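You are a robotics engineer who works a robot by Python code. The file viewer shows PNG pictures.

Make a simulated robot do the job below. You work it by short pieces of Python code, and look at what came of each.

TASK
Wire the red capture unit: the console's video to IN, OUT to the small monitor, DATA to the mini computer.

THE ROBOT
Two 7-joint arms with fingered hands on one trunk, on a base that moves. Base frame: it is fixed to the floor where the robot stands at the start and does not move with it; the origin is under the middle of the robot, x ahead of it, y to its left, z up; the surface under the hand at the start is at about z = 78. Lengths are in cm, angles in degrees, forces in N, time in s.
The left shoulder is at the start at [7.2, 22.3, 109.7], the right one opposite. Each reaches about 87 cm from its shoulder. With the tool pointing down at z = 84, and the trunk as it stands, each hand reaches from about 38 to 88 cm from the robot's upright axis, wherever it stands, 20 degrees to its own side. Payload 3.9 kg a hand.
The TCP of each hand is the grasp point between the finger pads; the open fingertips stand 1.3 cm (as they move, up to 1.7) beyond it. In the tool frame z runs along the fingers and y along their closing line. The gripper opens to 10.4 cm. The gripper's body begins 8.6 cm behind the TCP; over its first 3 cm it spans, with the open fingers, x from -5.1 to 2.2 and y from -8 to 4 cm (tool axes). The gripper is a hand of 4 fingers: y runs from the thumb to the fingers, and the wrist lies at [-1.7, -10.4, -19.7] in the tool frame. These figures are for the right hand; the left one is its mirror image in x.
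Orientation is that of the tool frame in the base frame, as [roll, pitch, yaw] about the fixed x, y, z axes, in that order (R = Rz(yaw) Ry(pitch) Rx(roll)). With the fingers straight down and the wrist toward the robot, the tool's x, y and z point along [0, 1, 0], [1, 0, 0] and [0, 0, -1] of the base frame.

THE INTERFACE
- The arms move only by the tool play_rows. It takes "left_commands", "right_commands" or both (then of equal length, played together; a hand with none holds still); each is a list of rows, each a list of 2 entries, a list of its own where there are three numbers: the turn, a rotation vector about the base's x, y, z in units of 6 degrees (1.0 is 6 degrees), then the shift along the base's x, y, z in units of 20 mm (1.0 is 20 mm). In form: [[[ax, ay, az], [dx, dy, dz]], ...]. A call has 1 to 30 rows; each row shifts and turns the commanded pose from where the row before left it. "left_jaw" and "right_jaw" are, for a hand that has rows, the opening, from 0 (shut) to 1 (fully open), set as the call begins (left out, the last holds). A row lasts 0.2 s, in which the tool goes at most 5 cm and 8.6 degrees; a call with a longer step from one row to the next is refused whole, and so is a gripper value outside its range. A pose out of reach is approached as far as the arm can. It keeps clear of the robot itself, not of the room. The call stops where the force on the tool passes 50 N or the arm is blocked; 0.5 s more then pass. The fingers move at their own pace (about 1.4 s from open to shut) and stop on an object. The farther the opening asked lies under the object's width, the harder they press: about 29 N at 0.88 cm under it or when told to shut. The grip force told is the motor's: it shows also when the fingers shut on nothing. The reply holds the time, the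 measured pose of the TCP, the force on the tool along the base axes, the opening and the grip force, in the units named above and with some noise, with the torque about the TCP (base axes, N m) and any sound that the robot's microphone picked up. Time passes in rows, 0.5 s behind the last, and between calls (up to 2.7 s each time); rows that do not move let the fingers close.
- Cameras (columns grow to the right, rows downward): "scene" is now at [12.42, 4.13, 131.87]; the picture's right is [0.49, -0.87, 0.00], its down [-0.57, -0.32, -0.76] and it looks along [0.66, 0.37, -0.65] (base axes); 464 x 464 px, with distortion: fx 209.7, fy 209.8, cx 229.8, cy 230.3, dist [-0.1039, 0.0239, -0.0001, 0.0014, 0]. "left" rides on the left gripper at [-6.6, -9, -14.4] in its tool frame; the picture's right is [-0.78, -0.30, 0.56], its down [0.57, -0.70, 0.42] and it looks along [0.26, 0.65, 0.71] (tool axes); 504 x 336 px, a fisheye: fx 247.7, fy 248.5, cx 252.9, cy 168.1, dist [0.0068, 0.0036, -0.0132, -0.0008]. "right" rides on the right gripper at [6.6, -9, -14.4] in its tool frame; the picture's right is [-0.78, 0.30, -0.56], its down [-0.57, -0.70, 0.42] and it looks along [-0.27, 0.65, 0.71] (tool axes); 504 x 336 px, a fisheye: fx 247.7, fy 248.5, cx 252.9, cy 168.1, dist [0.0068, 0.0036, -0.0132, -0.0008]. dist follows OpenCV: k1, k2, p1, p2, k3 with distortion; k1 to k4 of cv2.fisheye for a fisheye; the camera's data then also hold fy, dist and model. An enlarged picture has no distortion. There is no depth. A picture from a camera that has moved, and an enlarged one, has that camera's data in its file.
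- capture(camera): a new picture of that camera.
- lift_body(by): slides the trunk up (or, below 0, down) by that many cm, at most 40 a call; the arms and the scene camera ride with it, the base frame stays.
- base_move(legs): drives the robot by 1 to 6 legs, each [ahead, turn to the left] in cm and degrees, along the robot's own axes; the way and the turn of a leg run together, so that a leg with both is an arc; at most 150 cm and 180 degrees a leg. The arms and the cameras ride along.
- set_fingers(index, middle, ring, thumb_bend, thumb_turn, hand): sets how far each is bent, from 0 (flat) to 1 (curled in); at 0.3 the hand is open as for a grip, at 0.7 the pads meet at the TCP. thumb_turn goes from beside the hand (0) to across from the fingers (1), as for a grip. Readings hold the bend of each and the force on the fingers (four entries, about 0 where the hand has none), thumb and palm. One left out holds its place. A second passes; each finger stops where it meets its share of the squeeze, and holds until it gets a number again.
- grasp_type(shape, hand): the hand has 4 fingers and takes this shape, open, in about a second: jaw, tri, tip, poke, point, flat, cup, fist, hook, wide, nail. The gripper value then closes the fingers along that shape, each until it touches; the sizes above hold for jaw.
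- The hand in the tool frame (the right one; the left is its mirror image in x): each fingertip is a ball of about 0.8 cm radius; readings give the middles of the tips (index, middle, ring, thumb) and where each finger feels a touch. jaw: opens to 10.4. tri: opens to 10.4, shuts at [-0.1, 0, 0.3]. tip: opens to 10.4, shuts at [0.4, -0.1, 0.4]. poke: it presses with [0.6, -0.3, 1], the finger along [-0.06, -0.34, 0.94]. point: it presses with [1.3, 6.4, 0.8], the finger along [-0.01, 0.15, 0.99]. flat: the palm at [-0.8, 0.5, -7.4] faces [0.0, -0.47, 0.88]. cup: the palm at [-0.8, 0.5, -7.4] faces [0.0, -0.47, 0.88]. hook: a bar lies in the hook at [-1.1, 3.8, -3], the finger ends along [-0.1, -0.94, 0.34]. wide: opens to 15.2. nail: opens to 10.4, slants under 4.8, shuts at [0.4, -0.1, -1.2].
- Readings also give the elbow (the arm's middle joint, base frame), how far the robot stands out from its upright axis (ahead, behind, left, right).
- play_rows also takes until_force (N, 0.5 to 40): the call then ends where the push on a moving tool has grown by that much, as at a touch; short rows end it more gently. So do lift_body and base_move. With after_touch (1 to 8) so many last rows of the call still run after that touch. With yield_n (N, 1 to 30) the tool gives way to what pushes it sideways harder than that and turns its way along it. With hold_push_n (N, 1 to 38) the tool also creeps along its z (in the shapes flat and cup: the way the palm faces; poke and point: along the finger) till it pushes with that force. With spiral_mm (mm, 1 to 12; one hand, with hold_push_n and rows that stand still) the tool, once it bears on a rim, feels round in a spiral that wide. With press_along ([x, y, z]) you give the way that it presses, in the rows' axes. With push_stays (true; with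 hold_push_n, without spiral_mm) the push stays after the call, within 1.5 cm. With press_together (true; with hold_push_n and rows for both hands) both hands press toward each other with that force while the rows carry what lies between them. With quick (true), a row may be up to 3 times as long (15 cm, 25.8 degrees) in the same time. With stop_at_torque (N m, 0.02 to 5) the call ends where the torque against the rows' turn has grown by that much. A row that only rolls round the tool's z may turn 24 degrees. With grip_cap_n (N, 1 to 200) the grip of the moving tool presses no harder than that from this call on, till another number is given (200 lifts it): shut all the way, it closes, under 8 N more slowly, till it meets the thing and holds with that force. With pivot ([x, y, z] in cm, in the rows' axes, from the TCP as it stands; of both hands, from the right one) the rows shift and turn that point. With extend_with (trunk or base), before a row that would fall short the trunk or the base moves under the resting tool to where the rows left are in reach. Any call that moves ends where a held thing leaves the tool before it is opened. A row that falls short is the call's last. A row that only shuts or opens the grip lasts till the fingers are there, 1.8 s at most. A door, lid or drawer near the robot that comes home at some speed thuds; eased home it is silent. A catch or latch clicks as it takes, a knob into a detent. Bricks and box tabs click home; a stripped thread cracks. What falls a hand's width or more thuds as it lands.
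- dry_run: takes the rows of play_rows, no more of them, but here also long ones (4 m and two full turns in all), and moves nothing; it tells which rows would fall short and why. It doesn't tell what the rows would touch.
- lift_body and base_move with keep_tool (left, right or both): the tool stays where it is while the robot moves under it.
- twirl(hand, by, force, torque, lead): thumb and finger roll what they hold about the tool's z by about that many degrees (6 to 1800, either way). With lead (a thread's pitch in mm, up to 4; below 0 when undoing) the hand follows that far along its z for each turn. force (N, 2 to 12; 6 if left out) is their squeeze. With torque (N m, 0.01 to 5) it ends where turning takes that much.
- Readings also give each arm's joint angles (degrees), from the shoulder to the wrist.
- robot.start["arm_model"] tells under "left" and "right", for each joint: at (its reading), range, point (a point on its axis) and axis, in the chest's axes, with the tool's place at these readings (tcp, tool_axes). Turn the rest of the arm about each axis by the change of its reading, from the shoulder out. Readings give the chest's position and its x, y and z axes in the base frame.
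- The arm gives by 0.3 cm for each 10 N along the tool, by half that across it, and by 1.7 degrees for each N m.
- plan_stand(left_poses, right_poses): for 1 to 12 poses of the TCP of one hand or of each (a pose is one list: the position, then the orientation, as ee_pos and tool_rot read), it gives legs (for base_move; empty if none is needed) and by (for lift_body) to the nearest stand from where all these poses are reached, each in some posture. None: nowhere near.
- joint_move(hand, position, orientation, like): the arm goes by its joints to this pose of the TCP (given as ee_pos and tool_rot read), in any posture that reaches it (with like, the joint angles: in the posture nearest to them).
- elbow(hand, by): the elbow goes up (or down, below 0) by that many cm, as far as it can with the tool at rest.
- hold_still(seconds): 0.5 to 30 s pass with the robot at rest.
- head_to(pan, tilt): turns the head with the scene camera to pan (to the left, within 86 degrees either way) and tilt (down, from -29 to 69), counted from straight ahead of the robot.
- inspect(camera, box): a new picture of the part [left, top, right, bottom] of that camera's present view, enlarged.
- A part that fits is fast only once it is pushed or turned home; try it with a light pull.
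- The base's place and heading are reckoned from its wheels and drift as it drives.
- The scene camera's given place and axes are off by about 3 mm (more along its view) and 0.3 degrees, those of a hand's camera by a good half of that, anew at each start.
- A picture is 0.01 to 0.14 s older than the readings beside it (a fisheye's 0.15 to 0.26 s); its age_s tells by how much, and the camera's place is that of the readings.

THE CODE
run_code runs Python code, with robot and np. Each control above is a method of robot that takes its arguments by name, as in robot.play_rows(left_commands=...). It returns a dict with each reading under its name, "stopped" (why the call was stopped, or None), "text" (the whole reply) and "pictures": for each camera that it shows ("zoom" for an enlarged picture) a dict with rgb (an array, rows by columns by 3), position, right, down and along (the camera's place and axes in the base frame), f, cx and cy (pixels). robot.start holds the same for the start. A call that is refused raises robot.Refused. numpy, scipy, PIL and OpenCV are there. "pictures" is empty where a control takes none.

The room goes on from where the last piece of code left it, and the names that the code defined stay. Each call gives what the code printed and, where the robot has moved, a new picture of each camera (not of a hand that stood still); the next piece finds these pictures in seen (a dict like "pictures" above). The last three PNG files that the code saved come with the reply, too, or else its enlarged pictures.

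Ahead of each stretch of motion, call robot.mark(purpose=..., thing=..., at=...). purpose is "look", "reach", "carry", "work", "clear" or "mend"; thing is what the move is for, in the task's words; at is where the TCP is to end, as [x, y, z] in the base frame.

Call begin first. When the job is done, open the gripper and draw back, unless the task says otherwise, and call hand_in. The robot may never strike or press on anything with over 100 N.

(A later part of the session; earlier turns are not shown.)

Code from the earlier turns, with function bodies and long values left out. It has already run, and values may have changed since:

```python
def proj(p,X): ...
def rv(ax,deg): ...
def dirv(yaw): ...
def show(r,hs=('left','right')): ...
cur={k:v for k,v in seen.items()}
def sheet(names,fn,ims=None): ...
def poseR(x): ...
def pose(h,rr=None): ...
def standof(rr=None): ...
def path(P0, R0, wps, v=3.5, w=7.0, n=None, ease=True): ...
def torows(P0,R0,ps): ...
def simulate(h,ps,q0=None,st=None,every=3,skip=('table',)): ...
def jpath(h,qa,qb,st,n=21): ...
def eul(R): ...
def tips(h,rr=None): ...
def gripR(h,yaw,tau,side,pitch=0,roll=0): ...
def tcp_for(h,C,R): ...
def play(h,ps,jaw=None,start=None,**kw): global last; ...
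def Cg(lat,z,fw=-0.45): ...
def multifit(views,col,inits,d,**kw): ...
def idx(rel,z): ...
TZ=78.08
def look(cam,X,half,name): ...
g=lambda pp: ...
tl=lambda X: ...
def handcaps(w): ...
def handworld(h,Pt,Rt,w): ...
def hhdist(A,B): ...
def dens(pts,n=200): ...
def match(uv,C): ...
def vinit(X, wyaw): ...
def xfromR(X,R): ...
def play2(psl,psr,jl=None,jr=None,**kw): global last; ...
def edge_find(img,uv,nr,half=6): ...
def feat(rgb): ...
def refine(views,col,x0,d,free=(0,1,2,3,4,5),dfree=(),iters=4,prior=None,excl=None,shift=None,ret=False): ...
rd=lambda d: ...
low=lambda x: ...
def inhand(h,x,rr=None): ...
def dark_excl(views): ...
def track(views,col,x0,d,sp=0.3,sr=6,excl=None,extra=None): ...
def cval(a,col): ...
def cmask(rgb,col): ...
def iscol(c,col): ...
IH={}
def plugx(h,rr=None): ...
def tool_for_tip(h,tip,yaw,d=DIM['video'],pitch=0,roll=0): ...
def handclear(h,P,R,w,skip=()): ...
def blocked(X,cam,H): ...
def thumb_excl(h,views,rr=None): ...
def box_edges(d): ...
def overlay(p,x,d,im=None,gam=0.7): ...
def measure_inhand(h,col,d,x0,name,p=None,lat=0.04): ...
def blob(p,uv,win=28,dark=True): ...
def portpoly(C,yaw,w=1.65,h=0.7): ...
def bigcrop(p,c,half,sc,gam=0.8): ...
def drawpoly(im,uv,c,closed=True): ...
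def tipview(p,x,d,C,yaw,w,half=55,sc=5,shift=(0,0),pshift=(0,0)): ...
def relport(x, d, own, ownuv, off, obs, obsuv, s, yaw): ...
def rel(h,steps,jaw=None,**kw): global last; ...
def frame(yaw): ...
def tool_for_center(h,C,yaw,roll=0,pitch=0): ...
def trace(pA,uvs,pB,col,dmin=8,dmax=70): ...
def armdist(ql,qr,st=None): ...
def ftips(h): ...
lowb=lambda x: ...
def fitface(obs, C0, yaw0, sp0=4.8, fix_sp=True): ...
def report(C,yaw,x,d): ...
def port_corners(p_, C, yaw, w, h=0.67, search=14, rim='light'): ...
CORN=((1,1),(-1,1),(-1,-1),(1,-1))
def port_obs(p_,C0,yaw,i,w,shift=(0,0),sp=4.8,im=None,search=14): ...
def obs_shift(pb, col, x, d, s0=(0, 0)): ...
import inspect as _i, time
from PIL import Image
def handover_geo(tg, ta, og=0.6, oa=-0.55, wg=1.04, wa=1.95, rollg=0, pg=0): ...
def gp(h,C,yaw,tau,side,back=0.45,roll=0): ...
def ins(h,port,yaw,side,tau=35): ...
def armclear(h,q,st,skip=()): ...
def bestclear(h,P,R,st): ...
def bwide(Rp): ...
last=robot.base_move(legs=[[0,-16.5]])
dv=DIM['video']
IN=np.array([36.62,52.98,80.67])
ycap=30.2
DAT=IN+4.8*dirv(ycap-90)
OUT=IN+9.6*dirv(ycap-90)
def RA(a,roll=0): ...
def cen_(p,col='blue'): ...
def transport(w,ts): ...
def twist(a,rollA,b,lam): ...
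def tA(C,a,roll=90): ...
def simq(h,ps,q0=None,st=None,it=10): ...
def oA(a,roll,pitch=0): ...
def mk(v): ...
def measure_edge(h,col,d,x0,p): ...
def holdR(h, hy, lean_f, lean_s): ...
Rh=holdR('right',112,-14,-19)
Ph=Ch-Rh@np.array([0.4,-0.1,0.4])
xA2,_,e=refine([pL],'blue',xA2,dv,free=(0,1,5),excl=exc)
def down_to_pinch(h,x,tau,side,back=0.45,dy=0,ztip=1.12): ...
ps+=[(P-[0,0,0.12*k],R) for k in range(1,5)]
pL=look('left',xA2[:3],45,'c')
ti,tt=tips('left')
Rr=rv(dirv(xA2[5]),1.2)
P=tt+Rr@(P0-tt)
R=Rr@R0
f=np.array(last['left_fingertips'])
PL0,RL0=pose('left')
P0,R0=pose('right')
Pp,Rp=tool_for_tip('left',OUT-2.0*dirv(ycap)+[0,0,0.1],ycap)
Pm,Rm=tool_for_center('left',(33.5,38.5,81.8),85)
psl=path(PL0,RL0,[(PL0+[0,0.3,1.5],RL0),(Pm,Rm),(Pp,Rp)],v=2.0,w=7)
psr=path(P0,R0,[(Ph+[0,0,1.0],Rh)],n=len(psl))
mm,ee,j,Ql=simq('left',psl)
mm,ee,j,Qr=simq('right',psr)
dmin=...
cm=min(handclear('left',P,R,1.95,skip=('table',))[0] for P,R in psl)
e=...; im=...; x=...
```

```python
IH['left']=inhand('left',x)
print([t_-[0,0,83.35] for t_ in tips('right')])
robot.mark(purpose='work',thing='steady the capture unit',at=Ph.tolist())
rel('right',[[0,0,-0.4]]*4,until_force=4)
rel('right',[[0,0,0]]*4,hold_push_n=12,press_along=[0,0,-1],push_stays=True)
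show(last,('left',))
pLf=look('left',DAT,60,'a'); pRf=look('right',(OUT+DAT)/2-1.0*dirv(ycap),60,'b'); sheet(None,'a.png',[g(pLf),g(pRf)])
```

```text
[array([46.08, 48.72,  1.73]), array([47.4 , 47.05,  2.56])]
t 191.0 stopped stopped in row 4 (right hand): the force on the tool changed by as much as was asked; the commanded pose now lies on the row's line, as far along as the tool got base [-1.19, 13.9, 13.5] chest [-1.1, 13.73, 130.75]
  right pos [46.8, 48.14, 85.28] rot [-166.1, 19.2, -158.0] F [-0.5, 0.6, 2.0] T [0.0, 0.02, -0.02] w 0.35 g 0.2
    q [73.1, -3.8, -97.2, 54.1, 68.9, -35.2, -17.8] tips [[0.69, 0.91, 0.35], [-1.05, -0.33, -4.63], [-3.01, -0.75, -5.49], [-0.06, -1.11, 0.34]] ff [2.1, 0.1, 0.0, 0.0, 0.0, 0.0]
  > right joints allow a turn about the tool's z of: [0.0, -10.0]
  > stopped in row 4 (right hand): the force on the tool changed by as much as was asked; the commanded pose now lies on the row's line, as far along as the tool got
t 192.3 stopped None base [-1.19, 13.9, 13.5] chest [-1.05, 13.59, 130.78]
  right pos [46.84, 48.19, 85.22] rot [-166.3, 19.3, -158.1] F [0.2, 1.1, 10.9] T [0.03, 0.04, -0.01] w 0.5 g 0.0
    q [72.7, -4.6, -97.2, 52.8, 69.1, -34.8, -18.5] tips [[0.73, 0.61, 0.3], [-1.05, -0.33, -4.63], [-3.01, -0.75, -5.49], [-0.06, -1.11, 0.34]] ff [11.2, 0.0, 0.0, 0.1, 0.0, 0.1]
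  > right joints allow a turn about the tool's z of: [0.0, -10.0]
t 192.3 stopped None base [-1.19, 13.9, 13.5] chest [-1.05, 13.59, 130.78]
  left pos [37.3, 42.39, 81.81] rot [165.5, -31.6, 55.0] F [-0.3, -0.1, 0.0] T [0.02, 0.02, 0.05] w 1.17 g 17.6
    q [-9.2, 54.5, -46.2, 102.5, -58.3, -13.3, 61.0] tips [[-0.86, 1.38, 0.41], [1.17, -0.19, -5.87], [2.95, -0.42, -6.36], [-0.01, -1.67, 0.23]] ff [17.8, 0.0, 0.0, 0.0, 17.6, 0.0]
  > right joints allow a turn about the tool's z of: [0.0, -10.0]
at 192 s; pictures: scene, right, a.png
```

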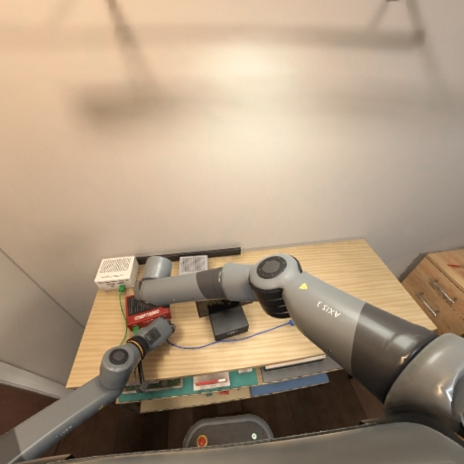

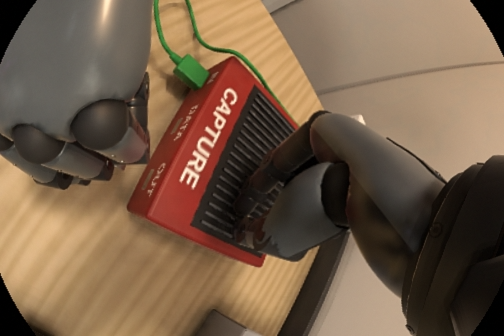

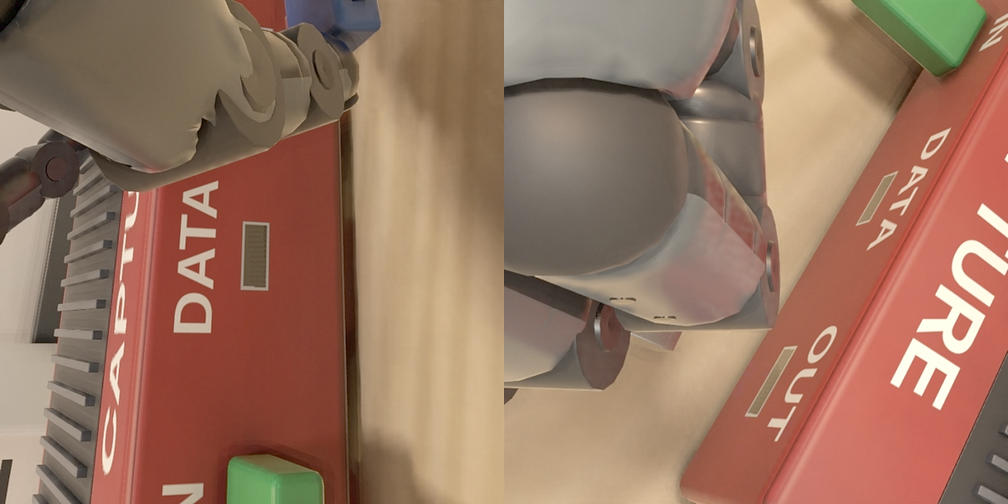

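```python
cur.update(seen)
def measOUT(i_port,wport,d,col,h='left',o='right',nm='a',ports_own=((1,1.42),),ports_obs=((1,1.42),(2,1.65)),s1=16,s2=22):
    global IN,ycap,x
    pa=look(h,IN-ports_own[0][0]*4.8*dirv(ycap+90),60,'a'); pb=look(o,(OUT+DAT)/2-1.0*dirv(ycap),60,'b'); ia=g(pa).copy(); ib=g(pb).copy()
    obs=[]
    for i,w in ports_own: obs+=port_obs(pa,IN,ycap,i,w,im=ia,search=s1)
    for i,w in ports_obs: obs+=port_obs(pb,IN,ycap,i,w,im=ib,search=s2)
    f_=fitface(obs,IN,ycap)
    x,e,p,im=measure_inhand(h,col,d,plugx(h),'c'); print(x,e); IH[h]=inhand(h,x)
    C=f_[:3]-i_port*4.8*dirv(f_[3]+90); report(C,f_[3],x,d)
    ib=overlay(pb,x,d,ib); drawpoly(im,proj(p,portpoly(C,f_[3],wport)),(0,255,0))
    sheet(None,'a.png',[ia,ib,im]); return f_,C,pa,pb,p,obs
f_,C,pa,pb,p,obs=measOUT(2,1.65,dv,'blue')
```

```text
port 1 score 25.0 moved [-1.6 -2.4]
 port 1 score 12.0 moved [-5.6 -6.8]
 port 2 score 14.9 moved [-8.6 -5.2]
face [36.43 52.85 80.81 30.07  4.8   0.67] res 1.0 0.4
  spread [0.   0.   0.   0.04 0.01 0.  ] tips in plug [-0.5  -1.48  0.52] [-0.53  1.68  0.81]
[37.66 42.42 80.63 -6.25  0.47 35.33] (0.23, 129)
port-tip (ahead,left,up) [ 1.88 -0.18  0.19] plug roll,pitch,yaw-port -6.254754251978486 0.4740847565029601 5.2557688284334
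at 192 s; pictures: a.png
```

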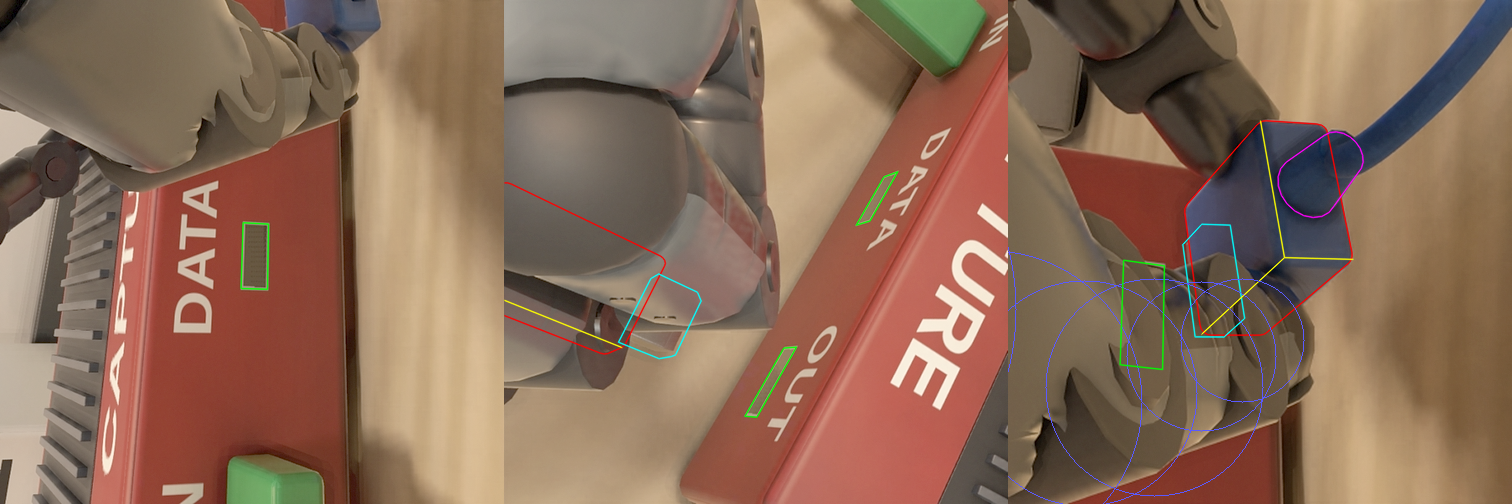

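```python
IN=f_[:3]; ycap=f_[3]; DAT=IN-4.8*dirv(ycap+90); OUT=IN-9.6*dirv(ycap+90)
Pf,Rf=tool_for_tip('left',OUT+0.9*dirv(ycap),ycap); print(handclear('left',Pf,Rf,1.95),hhdist(handworld('left',Pf,Rf,1.95),handworld('right',*pose('right'),0.5)))
Pp,Rp=tool_for_tip('left',OUT-0.5*dirv(ycap),ycap)
robot.mark(purpose='carry',thing='blue video cable plug to OUT of the capture unit',at=Pp.tolist())
play('left',path(*pose('left'),[(Pp,Rp)],n=4)); show(last,('right',))
f_,C,pa,pb,p,obs=measOUT(2,1.65,dv,'blue')
```

```text
[(1.2, 'cap', 'idx3'), (2.8, 'table', 'idx3'), (7.8, 'screen', 'idx1')] (3.52, 'ring1', 'th1')
t 193.7 stopped None base [-1.19, 13.9, 13.5] chest [-1.13, 13.55, 130.74]
  left pos [38.66, 42.96, 82.14] rot [172.6, -33.8, 45.8] F [0.5, 0.0, -0.6] T [0.04, 0.0, 0.04] w 1.16 g 18.2
    q [3.5, 62.2, -59.3, 104.2, -45.0, -17.4, 52.8] tips [[-0.86, 1.38, 0.41], [1.17, -0.19, -5.87], [2.95, -0.42, -6.36], [-0.01, -1.67, 0.23]] ff [17.7, 0.0, 0.1, 0.0, 17.5, 0.0]
  > left joints allow a turn about the tool's z of: [60.0, -130.0]
t 193.7 stopped None base [-1.19, 13.9, 13.5] chest [-1.13, 13.55, 130.74]
  right pos [46.88, 48.11, 85.21] rot [-166.2, 19.3, -158.1] F [1.7, -0.6, 12.8] T [0.01, 0.05, 0.0] w 0.42 g 0.1
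    q [72.8, -4.4, -97.1, 53.2, 69.1, -35.0, -18.4] tips [[0.66, 0.81, 0.37], [-1.05, -0.33, -4.63], [-3.01, -0.75, -5.49], [-0.06, -1.11, 0.34]] ff [12.4, 0.0, 0.1, 0.0, 0.0, 0.0]
  > left joints allow a turn about the tool's z of: [60.0, -130.0]
 port 1 score 25.0 moved [-10.8   4.6]
 port 1 score 11.0 moved [21.8 12.2]
 port 2 score 7.7 moved [23.   7.4]
face [36.96 53.18 80.85 29.27  4.78  0.68] res 2.4 0.8
  spread [0.   0.   0.   0.01 0.01 0.01] tips in plug [-0.61 -1.63  0.48] [-0.65  1.53  0.8 ]
[38.98 43.26 80.97 -0.47  0.49 29.99] (0.24, 123)
port-tip (ahead,left,up) [ 0.79  0.01 -0.1 ] plug roll,pitch,yaw-port -0.47100432899830724 0.4865817849380603 0.7195124995288005
at 194 s; pictures: scene, left, a.png
```

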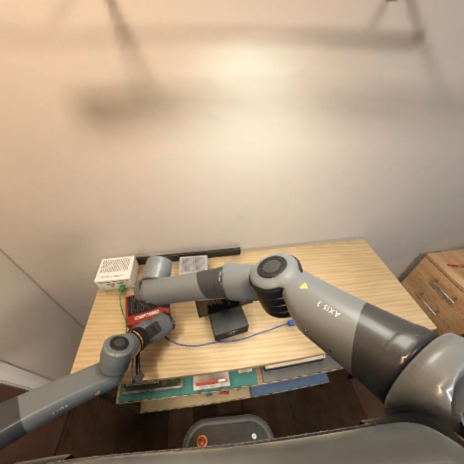

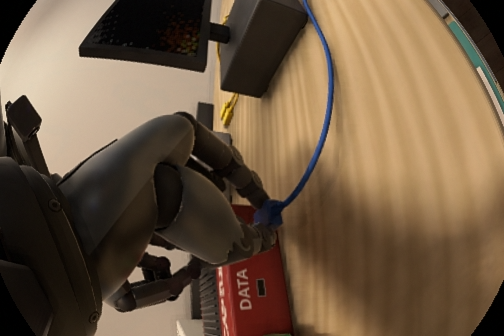

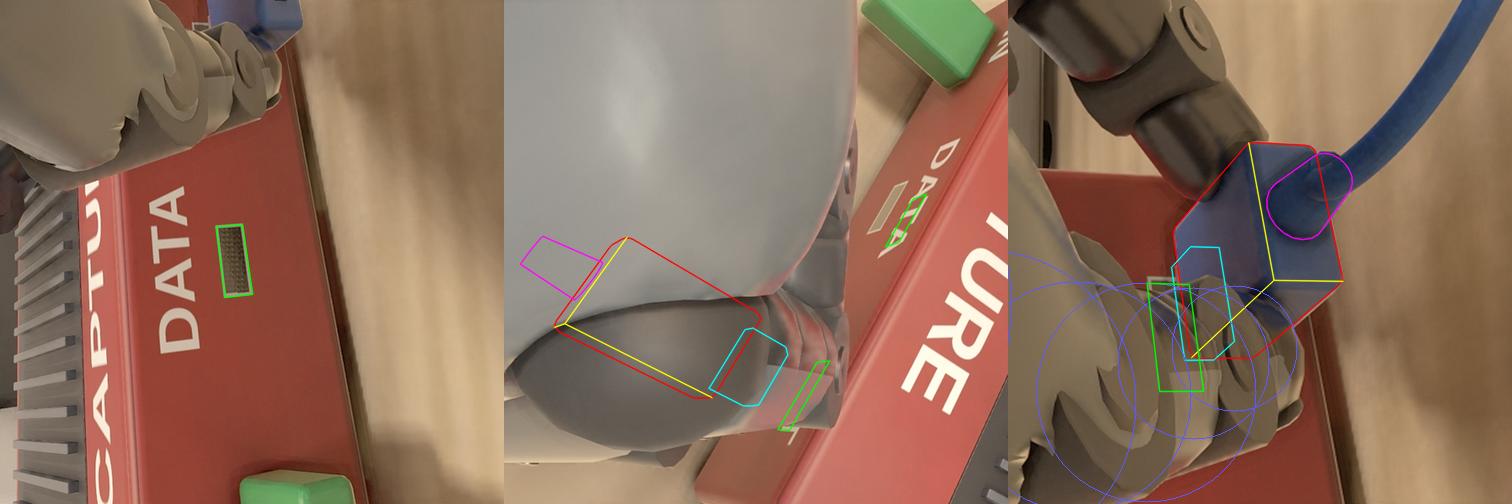

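```python
print(pa['position'],p['position'],pose('left')[0]+pose('left')[1]@[-6.6,-9,-14.4])
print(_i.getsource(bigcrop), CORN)
pz=look('left',OUT-0.7*dirv(ycap+90),16,'d'); print(pz['position'])
im=g(pz).copy(); sheet(None,'a.png',[np.array(Image.fromarray(im).resize((1008,1008),Image.BICUBIC))])
print(proj(pz,portpoly(OUT,ycap,1.65,0.67))*2)
```

```text
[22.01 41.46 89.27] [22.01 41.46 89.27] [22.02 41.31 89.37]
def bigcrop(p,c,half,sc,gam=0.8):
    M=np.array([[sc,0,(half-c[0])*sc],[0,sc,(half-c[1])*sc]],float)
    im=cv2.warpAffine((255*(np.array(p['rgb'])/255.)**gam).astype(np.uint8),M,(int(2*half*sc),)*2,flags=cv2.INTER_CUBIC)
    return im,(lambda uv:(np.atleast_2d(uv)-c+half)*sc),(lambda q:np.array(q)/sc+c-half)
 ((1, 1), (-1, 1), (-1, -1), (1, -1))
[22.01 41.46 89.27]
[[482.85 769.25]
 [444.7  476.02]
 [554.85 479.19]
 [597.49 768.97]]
at 194 s; pictures: a.png
```

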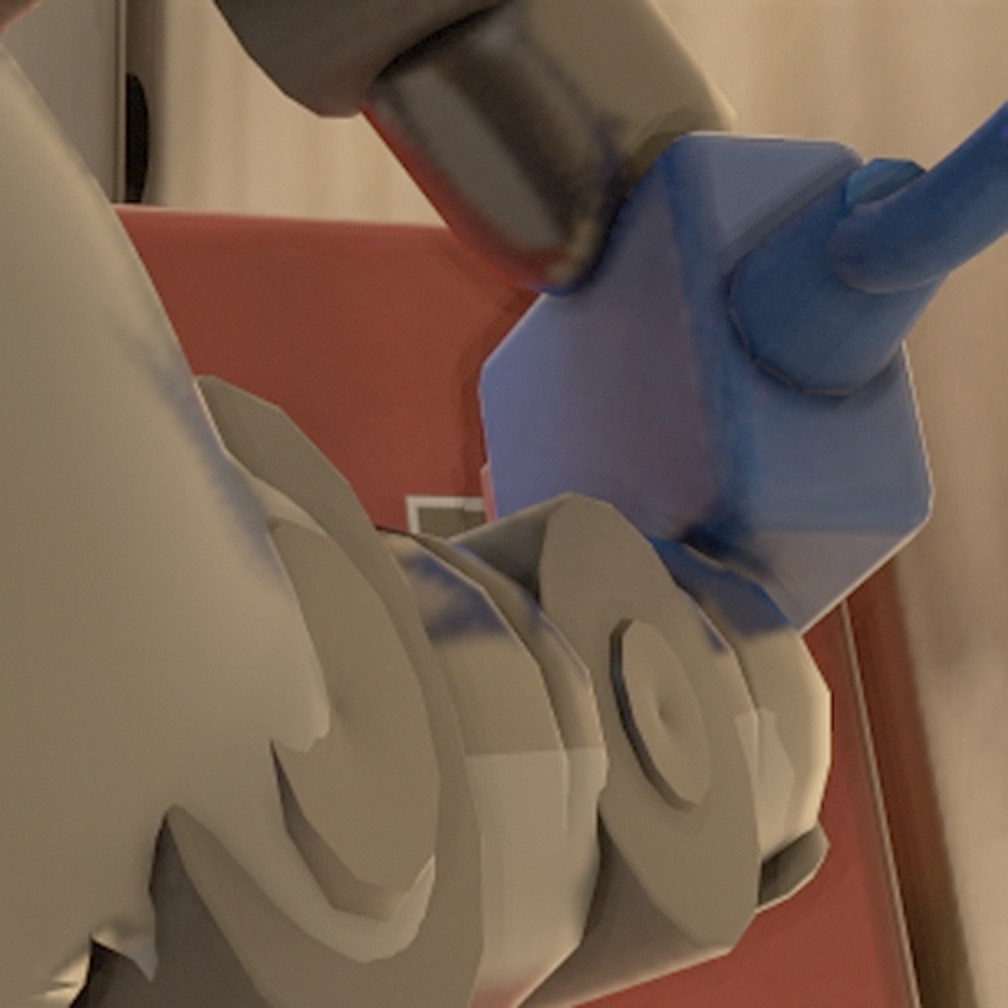

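```python
IN1=np.array([36.43,52.85,80.81]); y1=30.07
ia=g(pa).copy(); ib=g(pb).copy()
oL=port_obs(pa,IN1,y1,1,1.42,im=ia,search=16)+[(pz,np.array([405/2-0.25,495/2-0.25]),np.zeros(2),2,1.65,(-1,1))]
fL=fitface(oL,IN1,y1); CL=fL[:3]-9.6*dirv(fL[3]+90); report(CL,fL[3],x,dv)
oR=port_obs(pb,IN1,y1,1,1.42,im=ib,search=9)
fB=fitface(oL+oR,IN1,y1); CB=fB[:3]-9.6*dirv(fB[3]+90); report(CB,fB[3],x,dv)
imz=overlay(pz,x,dv); drawpoly(imz,proj(pz,portpoly(CB,fB[3],1.65,0.67)),(0,255,0))
sheet(None,'a.png',[ia,ib,imz])
```

```text
port 1 score 25.0 moved [-10.6   4.4]
face [36.6  53.   81.   29.7   4.8   0.67] res 0.5 0.2
port-tip (ahead,left,up) [0.46 0.03 0.04] plug roll,pitch,yaw-port -0.47100432899830724 0.4865817849380603 0.2890679094619024
 port 1 score 10.1 moved [ 5. -1.]
face [36.43 52.9  81.02 30.49  4.79  0.67] res 2.8 1.2
port-tip (ahead,left,up) [0.4  0.02 0.07] plug roll,pitch,yaw-port -0.47100432899830724 0.4865817849380603 -0.5044037197659321
at 194 s; pictures: a.png
```

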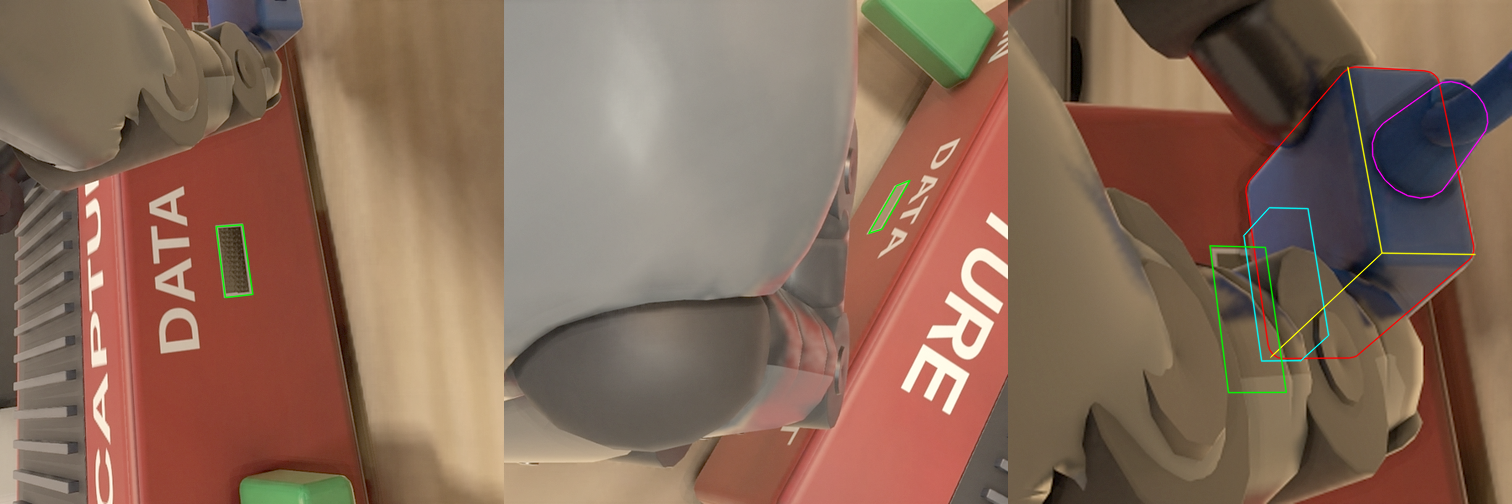

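```python
ycap=30.1; a=dirv(ycap); l=dirv(ycap+90)
robot.mark(purpose='work',thing='push the blue plug into OUT',at=(pose('left')[0]+1.4*a).tolist())
Pstart=pose('left')[0]
d_=rel('left',[0.16*a+0.03*l+[0,0,0.05]]+[0.16*a]*8,until_force=7); print(frame(ycap)@d_, frame(ycap)@np.array(last['left_force'])); show(last,('right',))
x,e,p,im=measure_inhand('left','blue',dv,plugx('left'),'c'); print(x,e); report(CL,ycap,x,dv); sheet(None,'a.png',[im])
```

```text
t 195.7 stopped None base [-1.19, 13.9, 13.5] chest [-1.11, 13.47, 130.9]
  left pos [39.46, 43.54, 82.1] rot [172.7, -33.6, 45.8] F [-5.6, -4.7, 1.5] T [-0.02, 0.08, 0.0] w 1.18 g 18.0
    q [5.2, 62.1, -59.6, 103.0, -43.3, -16.4, 52.5] tips [[-0.86, 1.38, 0.41], [1.17, -0.19, -5.87], [2.95, -0.42, -6.36], [-0.01, -1.67, 0.23]] ff [18.9, 0.0, 0.0, 0.0, 17.8, 0.0]
  > left joints allow a turn about the tool's z of: [60.0, -130.0]
[ 0.98  0.1  -0.04] [-7.2  -1.26  1.5 ]
t 195.7 stopped None base [-1.19, 13.9, 13.5] chest [-1.11, 13.47, 130.9]
  right pos [46.85, 48.01, 85.29] rot [-166.1, 19.4, -158.0] F [1.4, -2.4, 12.8] T [0.02, 0.07, -0.01] w 0.57 g 0.1
    q [72.8, -4.2, -97.1, 53.3, 69.0, -35.1, -18.4] tips [[0.85, 1.01, 0.39], [-1.05, -0.33, -4.63], [-3.01, -0.75, -5.49], [-0.06, -1.11, 0.34]] ff [11.7, 0.0, 0.0, 0.1, 0.0, 0.0]
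  > left joints allow a turn about the tool's z of: [60.0, -130.0]
  spread [0.   0.   0.   0.01 0.03 0.03] tips in plug [-0.18 -1.43  0.43] [-0.19  1.71  0.86]
[39.47 43.41 80.93 -2.5   4.05 30.93] (0.53, 106)
port-tip (ahead,left,up) [-0.03  0.1   0.23] plug roll,pitch,yaw-port -2.4957366402882024 4.0546446767698 0.8308322006852791
at 196 s; pictures: scene, left, a.png
```

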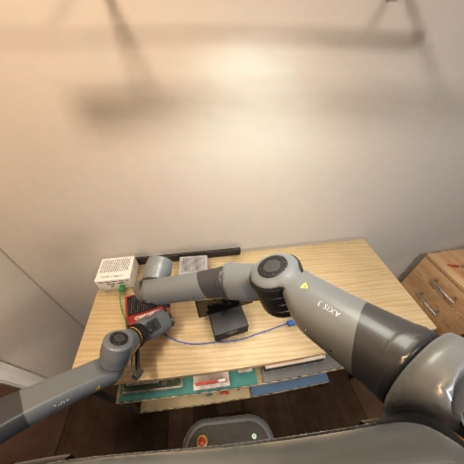

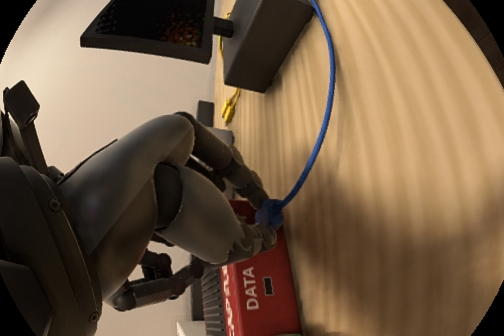

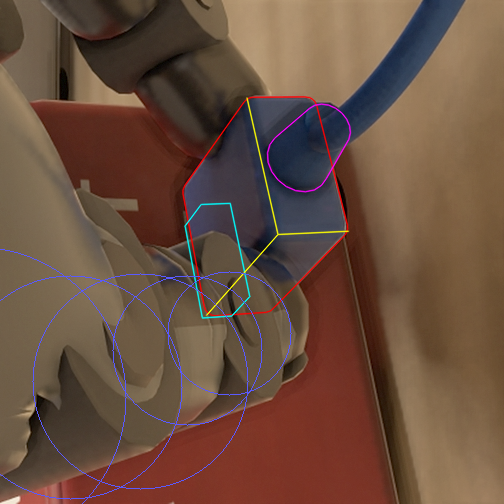

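```python
cur.update(seen)
print('pred',plugx('left'),'fit',x, frame(ycap)@(x[:3]-plugx('left')[:3]), last['left_touch'])
pa2=look('left',DAT,60,'a'); ia=g(pa2).copy()
oL2=port_obs(pa2,fL[:3],fL[3],1,1.42,im=ia,search=16); f2=fitface(oL2,fL[:3],fL[3])
pz2=look('left',x[:3]+0.6*dirv(ycap),24,'d')
im=g(pz2).copy(); imo=overlay(pz2,x,dv); drawpoly(imo,proj(pz2,portpoly(CL,fL[3],1.65,0.67)),(0,255,0))
sheet(None,'a.png',[ia,im,imo])
pS=look('scene',OUT,14,'b'); pRr=look('right',OUT,40,'c'); sheet(None,'b.png',[g(pS),g(pRr)])
```

```text
pred [39.78 43.84 80.93 -0.45  0.7  30.05] fit [39.47 43.41 80.93 -2.5   4.05 30.93] [-0.48 -0.21  0.  ] [[-0.64, 0.91, 0.42], None, None, [-0.18, -1.0, 0.48]]
 port 1 score 25.0 moved [14.2 -9.8]
face [36.43 52.75 80.76 29.42  4.8   0.68] res 0.4 0.2
at 196 s; pictures: a.png, b.png
```

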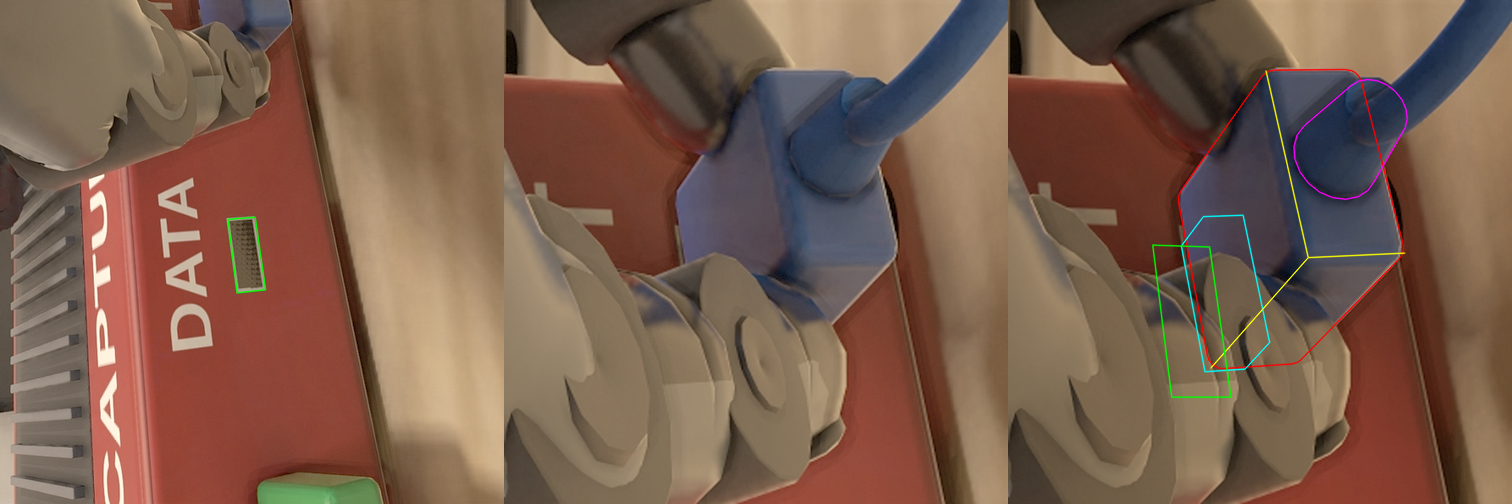

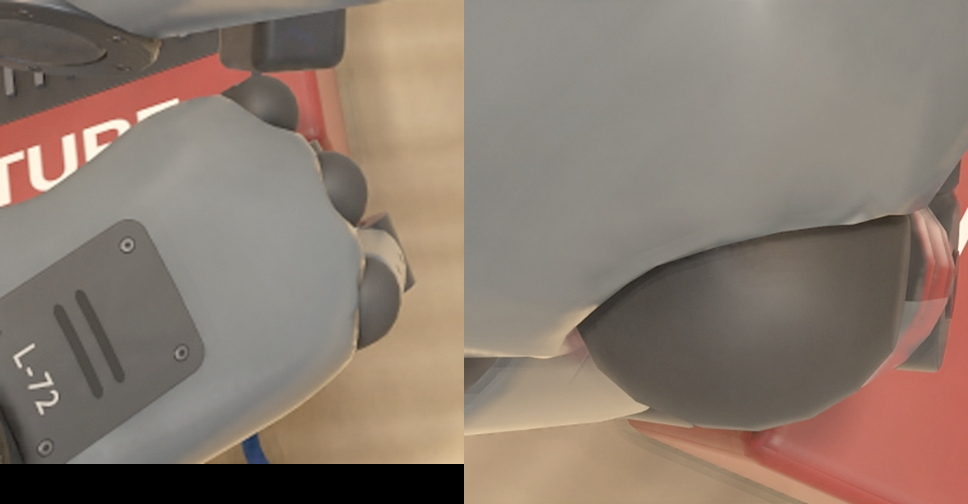

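```python
d_=rel('left',[0.13*a+[0,0,-0.015]]*8,until_force=9); print(frame(ycap)@d_, frame(ycap)@np.array(last['left_force'])); show(last,('right',))
def depthcheck(h,col,d,iport,face0,y0,ref=(1,1.42)):
    pa2=look(h,face0-ref[0]*4.8*dirv(y0+90),60,'a'); ia=g(pa2).copy()
    f2=fitface(port_obs(pa2,face0,y0,ref[0],ref[1],im=ia,search=18),face0,y0)
    xx,e,p,im=measure_inhand(h,col,d,plugx(h),'c'); print(xx,e); report(f2[:3]-iport*4.8*dirv(y0+90),y0,xx,d); sheet(None,'a.png',[ia,im,g(p)]); return xx,f2
IH['left']=inhand('left',x)
x,f2=depthcheck('left','blue',dv,2,f2[:3],29.8)
```

```text
t 197.6 stopped None base [-1.19, 13.9, 13.5] chest [-1.33, 13.47, 130.76]
  left pos [40.09, 43.77, 82.04] rot [172.6, -33.3, 45.7] F [-10.7, -5.6, 0.9] T [-0.03, 0.11, -0.04] w 1.16 g 17.5
    q [6.4, 61.9, -59.9, 101.8, -42.1, -15.4, 52.2] tips [[-0.86, 1.38, 0.41], [1.17, -0.19, -5.87], [2.95, -0.42, -6.36], [-0.11, -1.47, 0.3]] ff [19.0, 0.0, 0.1, 0.0, 18.9, 0.1]
  > left joints allow a turn about the tool's z of: [60.0, -120.0]
  > heard: snap
[ 0.66 -0.12 -0.06] [-12.07   0.52   0.9 ]
t 197.6 stopped None base [-1.19, 13.9, 13.5] chest [-1.33, 13.47, 130.76]
  right pos [46.83, 48.01, 85.32] rot [-166.1, 19.5, -158.0] F [3.8, -1.5, 12.3] T [0.05, 0.06, 0.0] w 0.47 g 0.0
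    q [72.8, -4.3, -97.1, 53.1, 69.1, -35.0, -18.5] tips [[0.85, 1.01, 0.39], [-1.05, -0.33, -4.63], [-3.01, -0.75, -5.49], [-0.06, -1.11, 0.34]] ff [11.4, 0.1, 0.0, 0.0, 0.0, 0.0]
  > left joints allow a turn about the tool's z of: [60.0, -120.0]
  > heard: snap
 port 1 score 25.0 moved [-14.6  12.8]
face [36.66 53.08 80.96 30.1   4.8   0.68] res 0.4 0.2
  spread [0.   0.   0.   0.01 0.   0.  ] tips in plug [-0.39 -1.68  0.18] [-0.39  1.25  0.52]
[40.17 43.98 81.1  -2.8   2.45 30.73] (0.4, 119)
port-tip (ahead,left,up) [-0.81  0.   -0.05] plug roll,pitch,yaw-port -2.8027847758526385 2.4459378650759733 0.9281895765679451
at 198 s; pictures: scene, left, a.png
```

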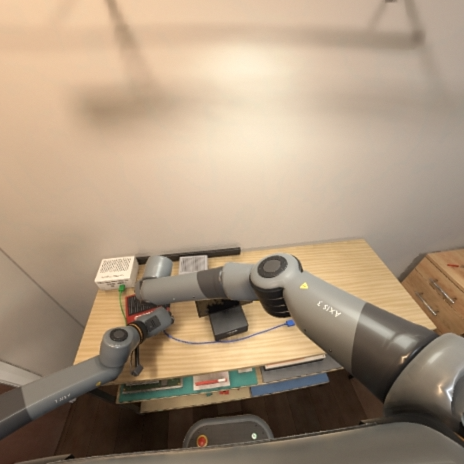

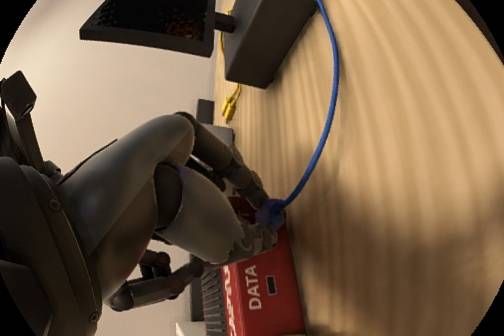

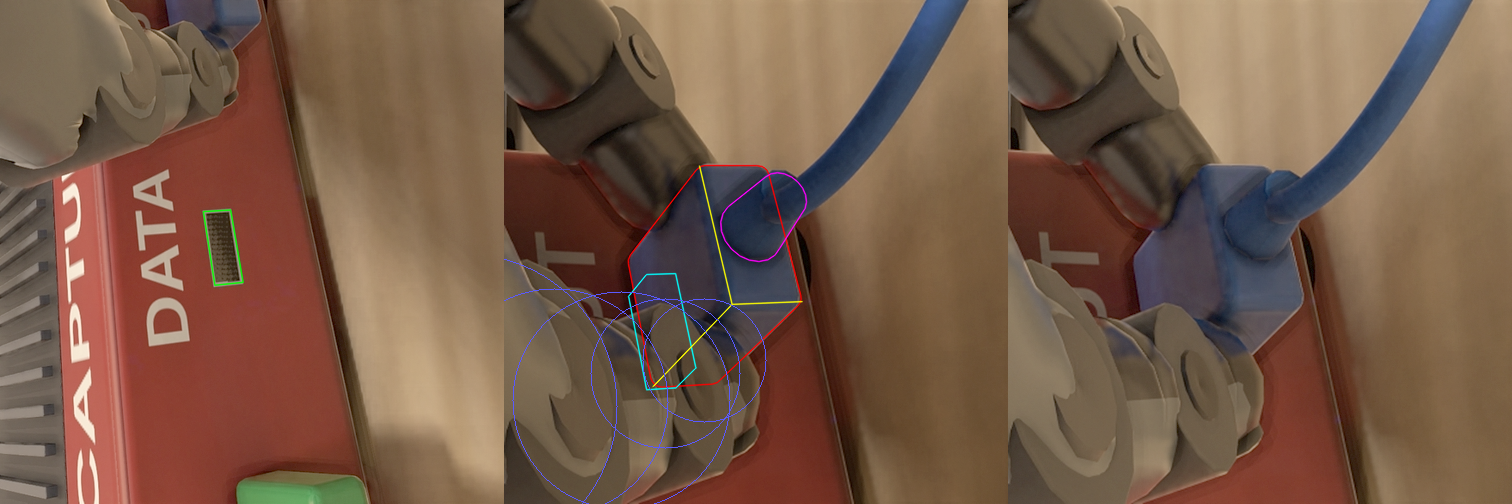

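```python
IH['left']=inhand('left',x)
robot.mark(purpose='work',thing='light pull on the blue plug in OUT',at=(pose('left')[0]-0.6*a).tolist())
d_=rel('left',[-0.16*a]*4+[[0,0,0]]*2); print(frame(ycap)@d_, frame(ycap)@np.array(last['left_force']))
x,f2=depthcheck('left','blue',dv,2,f2[:3],29.8)
```

```text
t 199.0 stopped None base [-1.18, 13.9, 13.5] chest [-1.2, 13.49, 130.73]
  left pos [39.98, 43.68, 82.08] rot [172.5, -33.6, 45.8] F [-3.8, -3.6, -2.0] T [-0.05, 0.05, 0.02] w 1.22 g 17.7
    q [5.8, 61.7, -59.5, 102.1, -42.7, -15.9, 52.1] tips [[-0.86, 1.38, 0.41], [1.17, -0.19, -5.87], [2.95, -0.42, -6.36], [-0.03, -1.61, 0.28]] ff [18.3, 0.1, 0.0, 0.1, 17.1, 0.0]
  > left joints allow a turn about the tool's z of: [60.0, -120.0]
[-0.14 -0.02  0.04] [-5.09 -1.21 -2.  ]
 port 1 score 23.8 moved [10.6 -6. ]
face [36.56 52.94 80.77 29.58  4.8   0.68] res 0.3 0.1
  spread [0.   0.   0.   0.03 0.01 0.01] tips in plug [-0.25 -1.71  0.38] [-0.28  1.38  0.72]
[39.94 43.85 80.97 -1.79  2.9  29.89] (0.33, 121)
port-tip (ahead,left,up) [-0.71 -0.04 -0.08] plug roll,pitch,yaw-port -1.7851406322153915 2.8960748983995166 0.09408784086363653
at 199 s; pictures: scene, a.png
```

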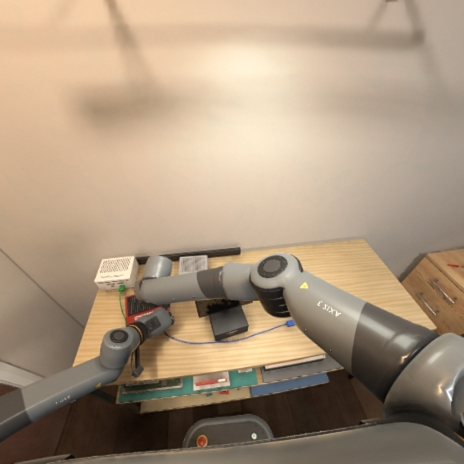

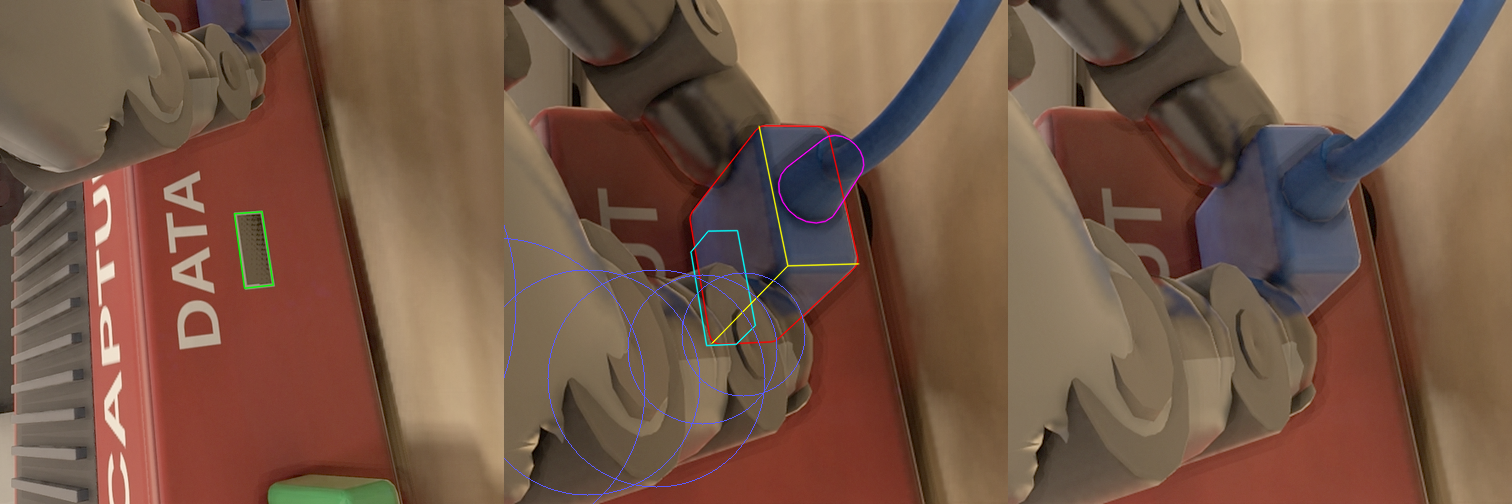

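```python
IH['left']=inhand('left',x)
d_=rel('left',[-0.14*a+[0,0,-0.015]]*6+[[0,0,0]]*2,until_force=9.5); print(frame(ycap)@d_, frame(ycap)@np.array(last['left_force']))
x,f2=depthcheck('left','blue',dv,2,f2[:3],29.8)
```

```text
t 201.0 stopped None base [-1.19, 13.9, 13.5] chest [-0.97, 13.5, 130.68]
  left pos [39.71, 43.58, 81.94] rot [172.5, -34.1, 46.2] F [4.9, 1.2, 0.5] T [0.09, -0.06, 0.02] w 0.86 g 18.1
    q [4.6, 61.5, -59.0, 102.8, -43.6, -16.8, 51.9] tips [[-0.8, 1.0, 0.38], [1.17, -0.19, -5.87], [2.95, -0.42, -6.36], [0.35, -0.93, 0.12]] ff [13.7, 0.1, 0.0, 0.1, 15.5, 0.0]
  > left joints allow a turn about the tool's z of: [60.0, -130.0]
[-0.28  0.05 -0.14] [ 4.84 -1.42  0.5 ]
 port 1 score 24.7 moved [1.  0.2]
face [36.58 52.95 80.74 29.78  4.8   0.68] res 0.1 0.1
  spread [0.16 0.04 0.07 1.53 0.45 2.67] tips in plug [-0.12 -1.58  0.39] [-0.17  0.53  1.21]
[39.58 43.93 80.76 -4.38  8.5  21.49] (0.71, 68)
port-tip (ahead,left,up) [-0.37  0.04  0.32] plug roll,pitch,yaw-port -4.381058361102078 8.500672986014346 -8.30956937180563
at 201 s; pictures: scene, left, a.png
```

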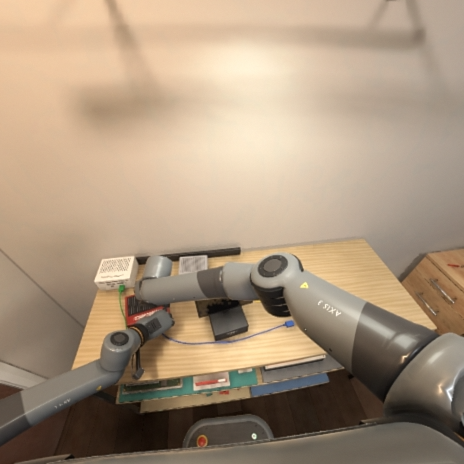

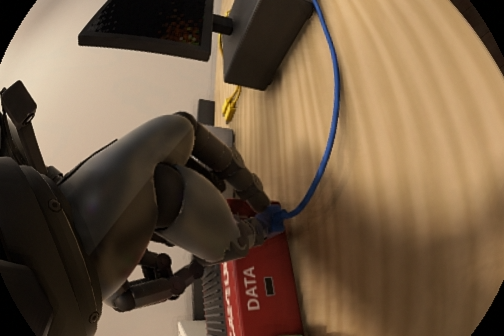

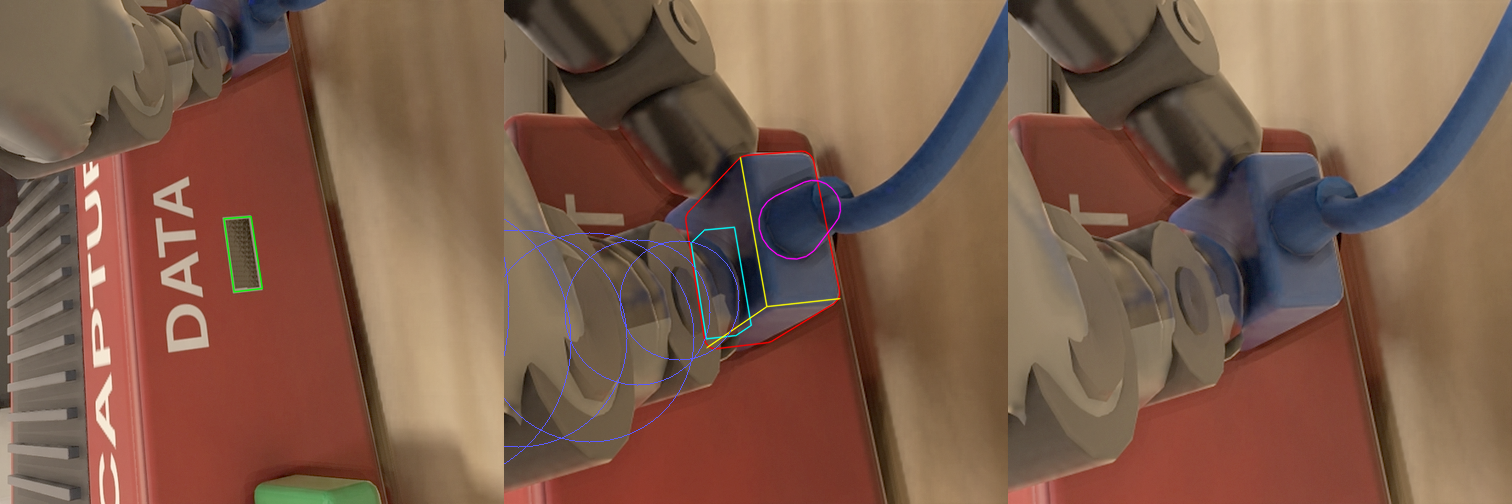

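```python
cur.update(seen); print(last['left_touch'])
OUTn=f2[:3]-9.6*dirv(119.9); pz=look('left',OUTn-1.4*a,28,'d'); exc=thumb_excl('left',[pz])
outs=[]
for pt in (0,-8,-16):
  for dy in (0,-8,8):
    Rp=poseR([0,0,0,-3,pt,30+dy]); c=OUTn-Rp[:,0]*1.4
    ex=lambda xx:np.r_[((xx[:3]+poseR(xx)[:,0]*1.85-OUTn)@np.array([dirv(120),[0,0,1]]).T)/0.08]
    xx,e=track([pz],'blue',np.r_[c,-3,pt,30+dy],dv,sp=0.6,sr=15,excl=exc,extra=ex); outs.append((e[0]+30/e[1],xx,e))
outs.sort(key=lambda o:o[0])
for o in outs[:4]: print(o[1],o[2]); report(OUTn,30,o[1],dv)
imo=overlay(pz,outs[0][1],dv); xs_=np.r_[OUTn-1.4*a,0,0,30]; 
sheet(None,'a.png',[g(pz),imo,overlay(pz,xs_,dv)])
```

```text
[[-0.69, 0.56, 0.47], None, None, [0.07, -1.15, 1.09]]
[39.66 43.93 80.72 -5.01  8.43 20.86] (0.54, 69)
port-tip (ahead,left,up) [-0.42  0.11  0.36] plug roll,pitch,yaw-port -5.007788700965855 8.427097656935524 -9.137778468037215
[39.88 43.86 80.64 -6.85  7.5  16.62] (0.73, 82)
port-tip (ahead,left,up) [-0.54  0.45  0.41] plug roll,pitch,yaw-port -6.847871184335617 7.495688076645366 -13.381776357778097
[39.64 43.93 80.73 -4.98  8.68 20.65] (0.68, 69)
port-tip (ahead,left,up) [-0.4   0.11  0.36] plug roll,pitch,yaw-port -4.975001016162939 8.677183061955706 -9.3541939014879
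[40.33 43.88 80.49 -8.19  2.4  16.4 ] (0.93, 88)
port-tip (ahead,left,up) [-0.96  0.68  0.35] plug roll,pitch,yaw-port -8.192170533443385 2.404692765926314 -13.603878921448164
at 201 s; pictures: a.png
```

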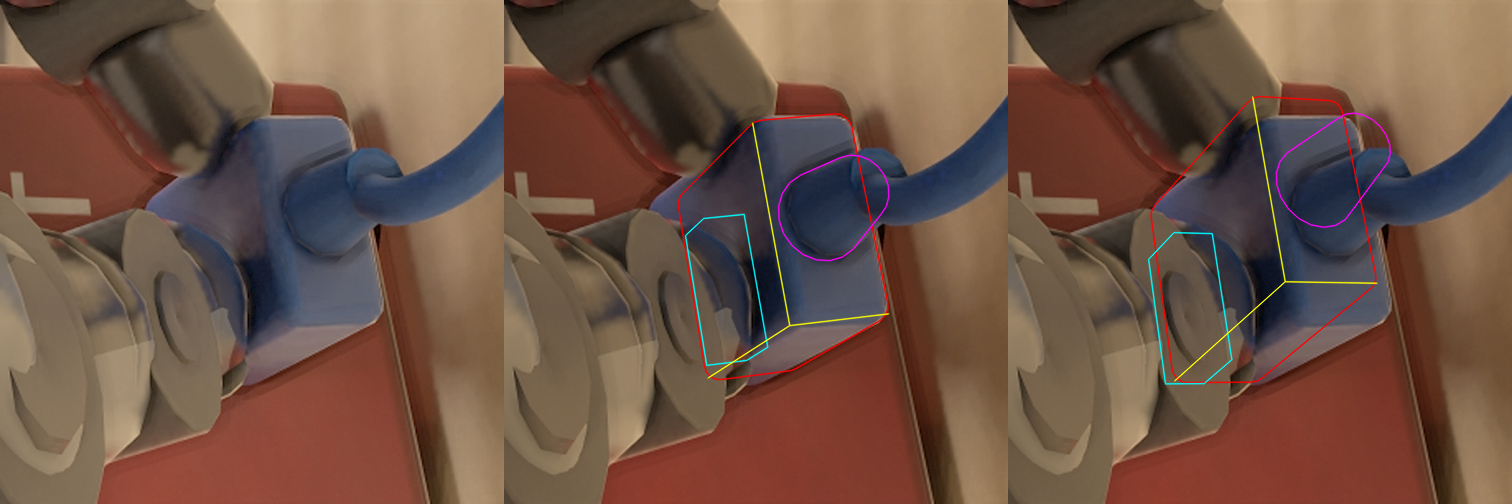

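```python
robot.mark(purpose='clear',thing='blue plug in OUT',at=(pose('left')[0]+0.3*a).tolist())
d_=rel('left',[0.15*a+[0,0,0.05]]*2+[[0,0,0]]*2,jaw=0.3); print(frame(ycap)@d_, frame(ycap)@np.array(last['left_force']))
pa2=look('left',DAT,60,'a'); ia=g(pa2).copy(); f2=fitface(port_obs(pa2,f2[:3],29.9,1,1.42,im=ia,search=18),f2[:3],29.9)
OUTn=f2[:3]-9.6*dirv(119.9); pz=look('left',OUTn-1.4*a,36,'d'); exc=thumb_excl('left',[pz]); xs_=np.r_[OUTn-1.4*a,0,0,30]
xx,e=track([pz],'blue',xs_,dv,sp=0.3,sr=10,excl=exc); print(xx,e); report(OUTn,30,xx,dv)
sheet(None,'a.png',[g(pz),overlay(pz,xx,dv),overlay(pz,xs_,dv)])
```

```text
t 203.0 stopped None base [-1.19, 13.9, 13.5] chest [-0.95, 13.48, 130.76]
  left pos [39.78, 43.74, 81.99] rot [172.5, -34.0, 46.1] F [0.3, 0.4, 0.3] T [-0.01, -0.04, -0.01] w 3.36 g 0.0
    q [4.9, 61.5, -58.9, 102.3, -43.4, -16.2, 51.9] tips [[-0.92, 2.32, 0.35], [1.06, -0.43, -4.65], [2.99, -0.67, -5.39], [0.03, -2.45, 0.33]] ff [0.1, 0.0, 0.0, 0.1, 0.0, 0.0]
  > left joints allow a turn about the tool's z of: [60.0, -120.0]
[0.14 0.1  0.05] [0.46 0.2  0.3 ]
 port 1 score 25.0 moved [-3. -3.]
face [36.58 52.89 80.82 29.93  4.8   0.68] res 0.2 0.1
[39.88 43.95 80.83 -1.35 -1.85 24.77] (0.22, 147)
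port-tip (ahead,left,up) [-0.69 -0.   -0.09] plug roll,pitch,yaw-port -1.34991841339912 -1.8466678002531276 -5.234253013137405
at 203 s; pictures: scene, left, a.png
```

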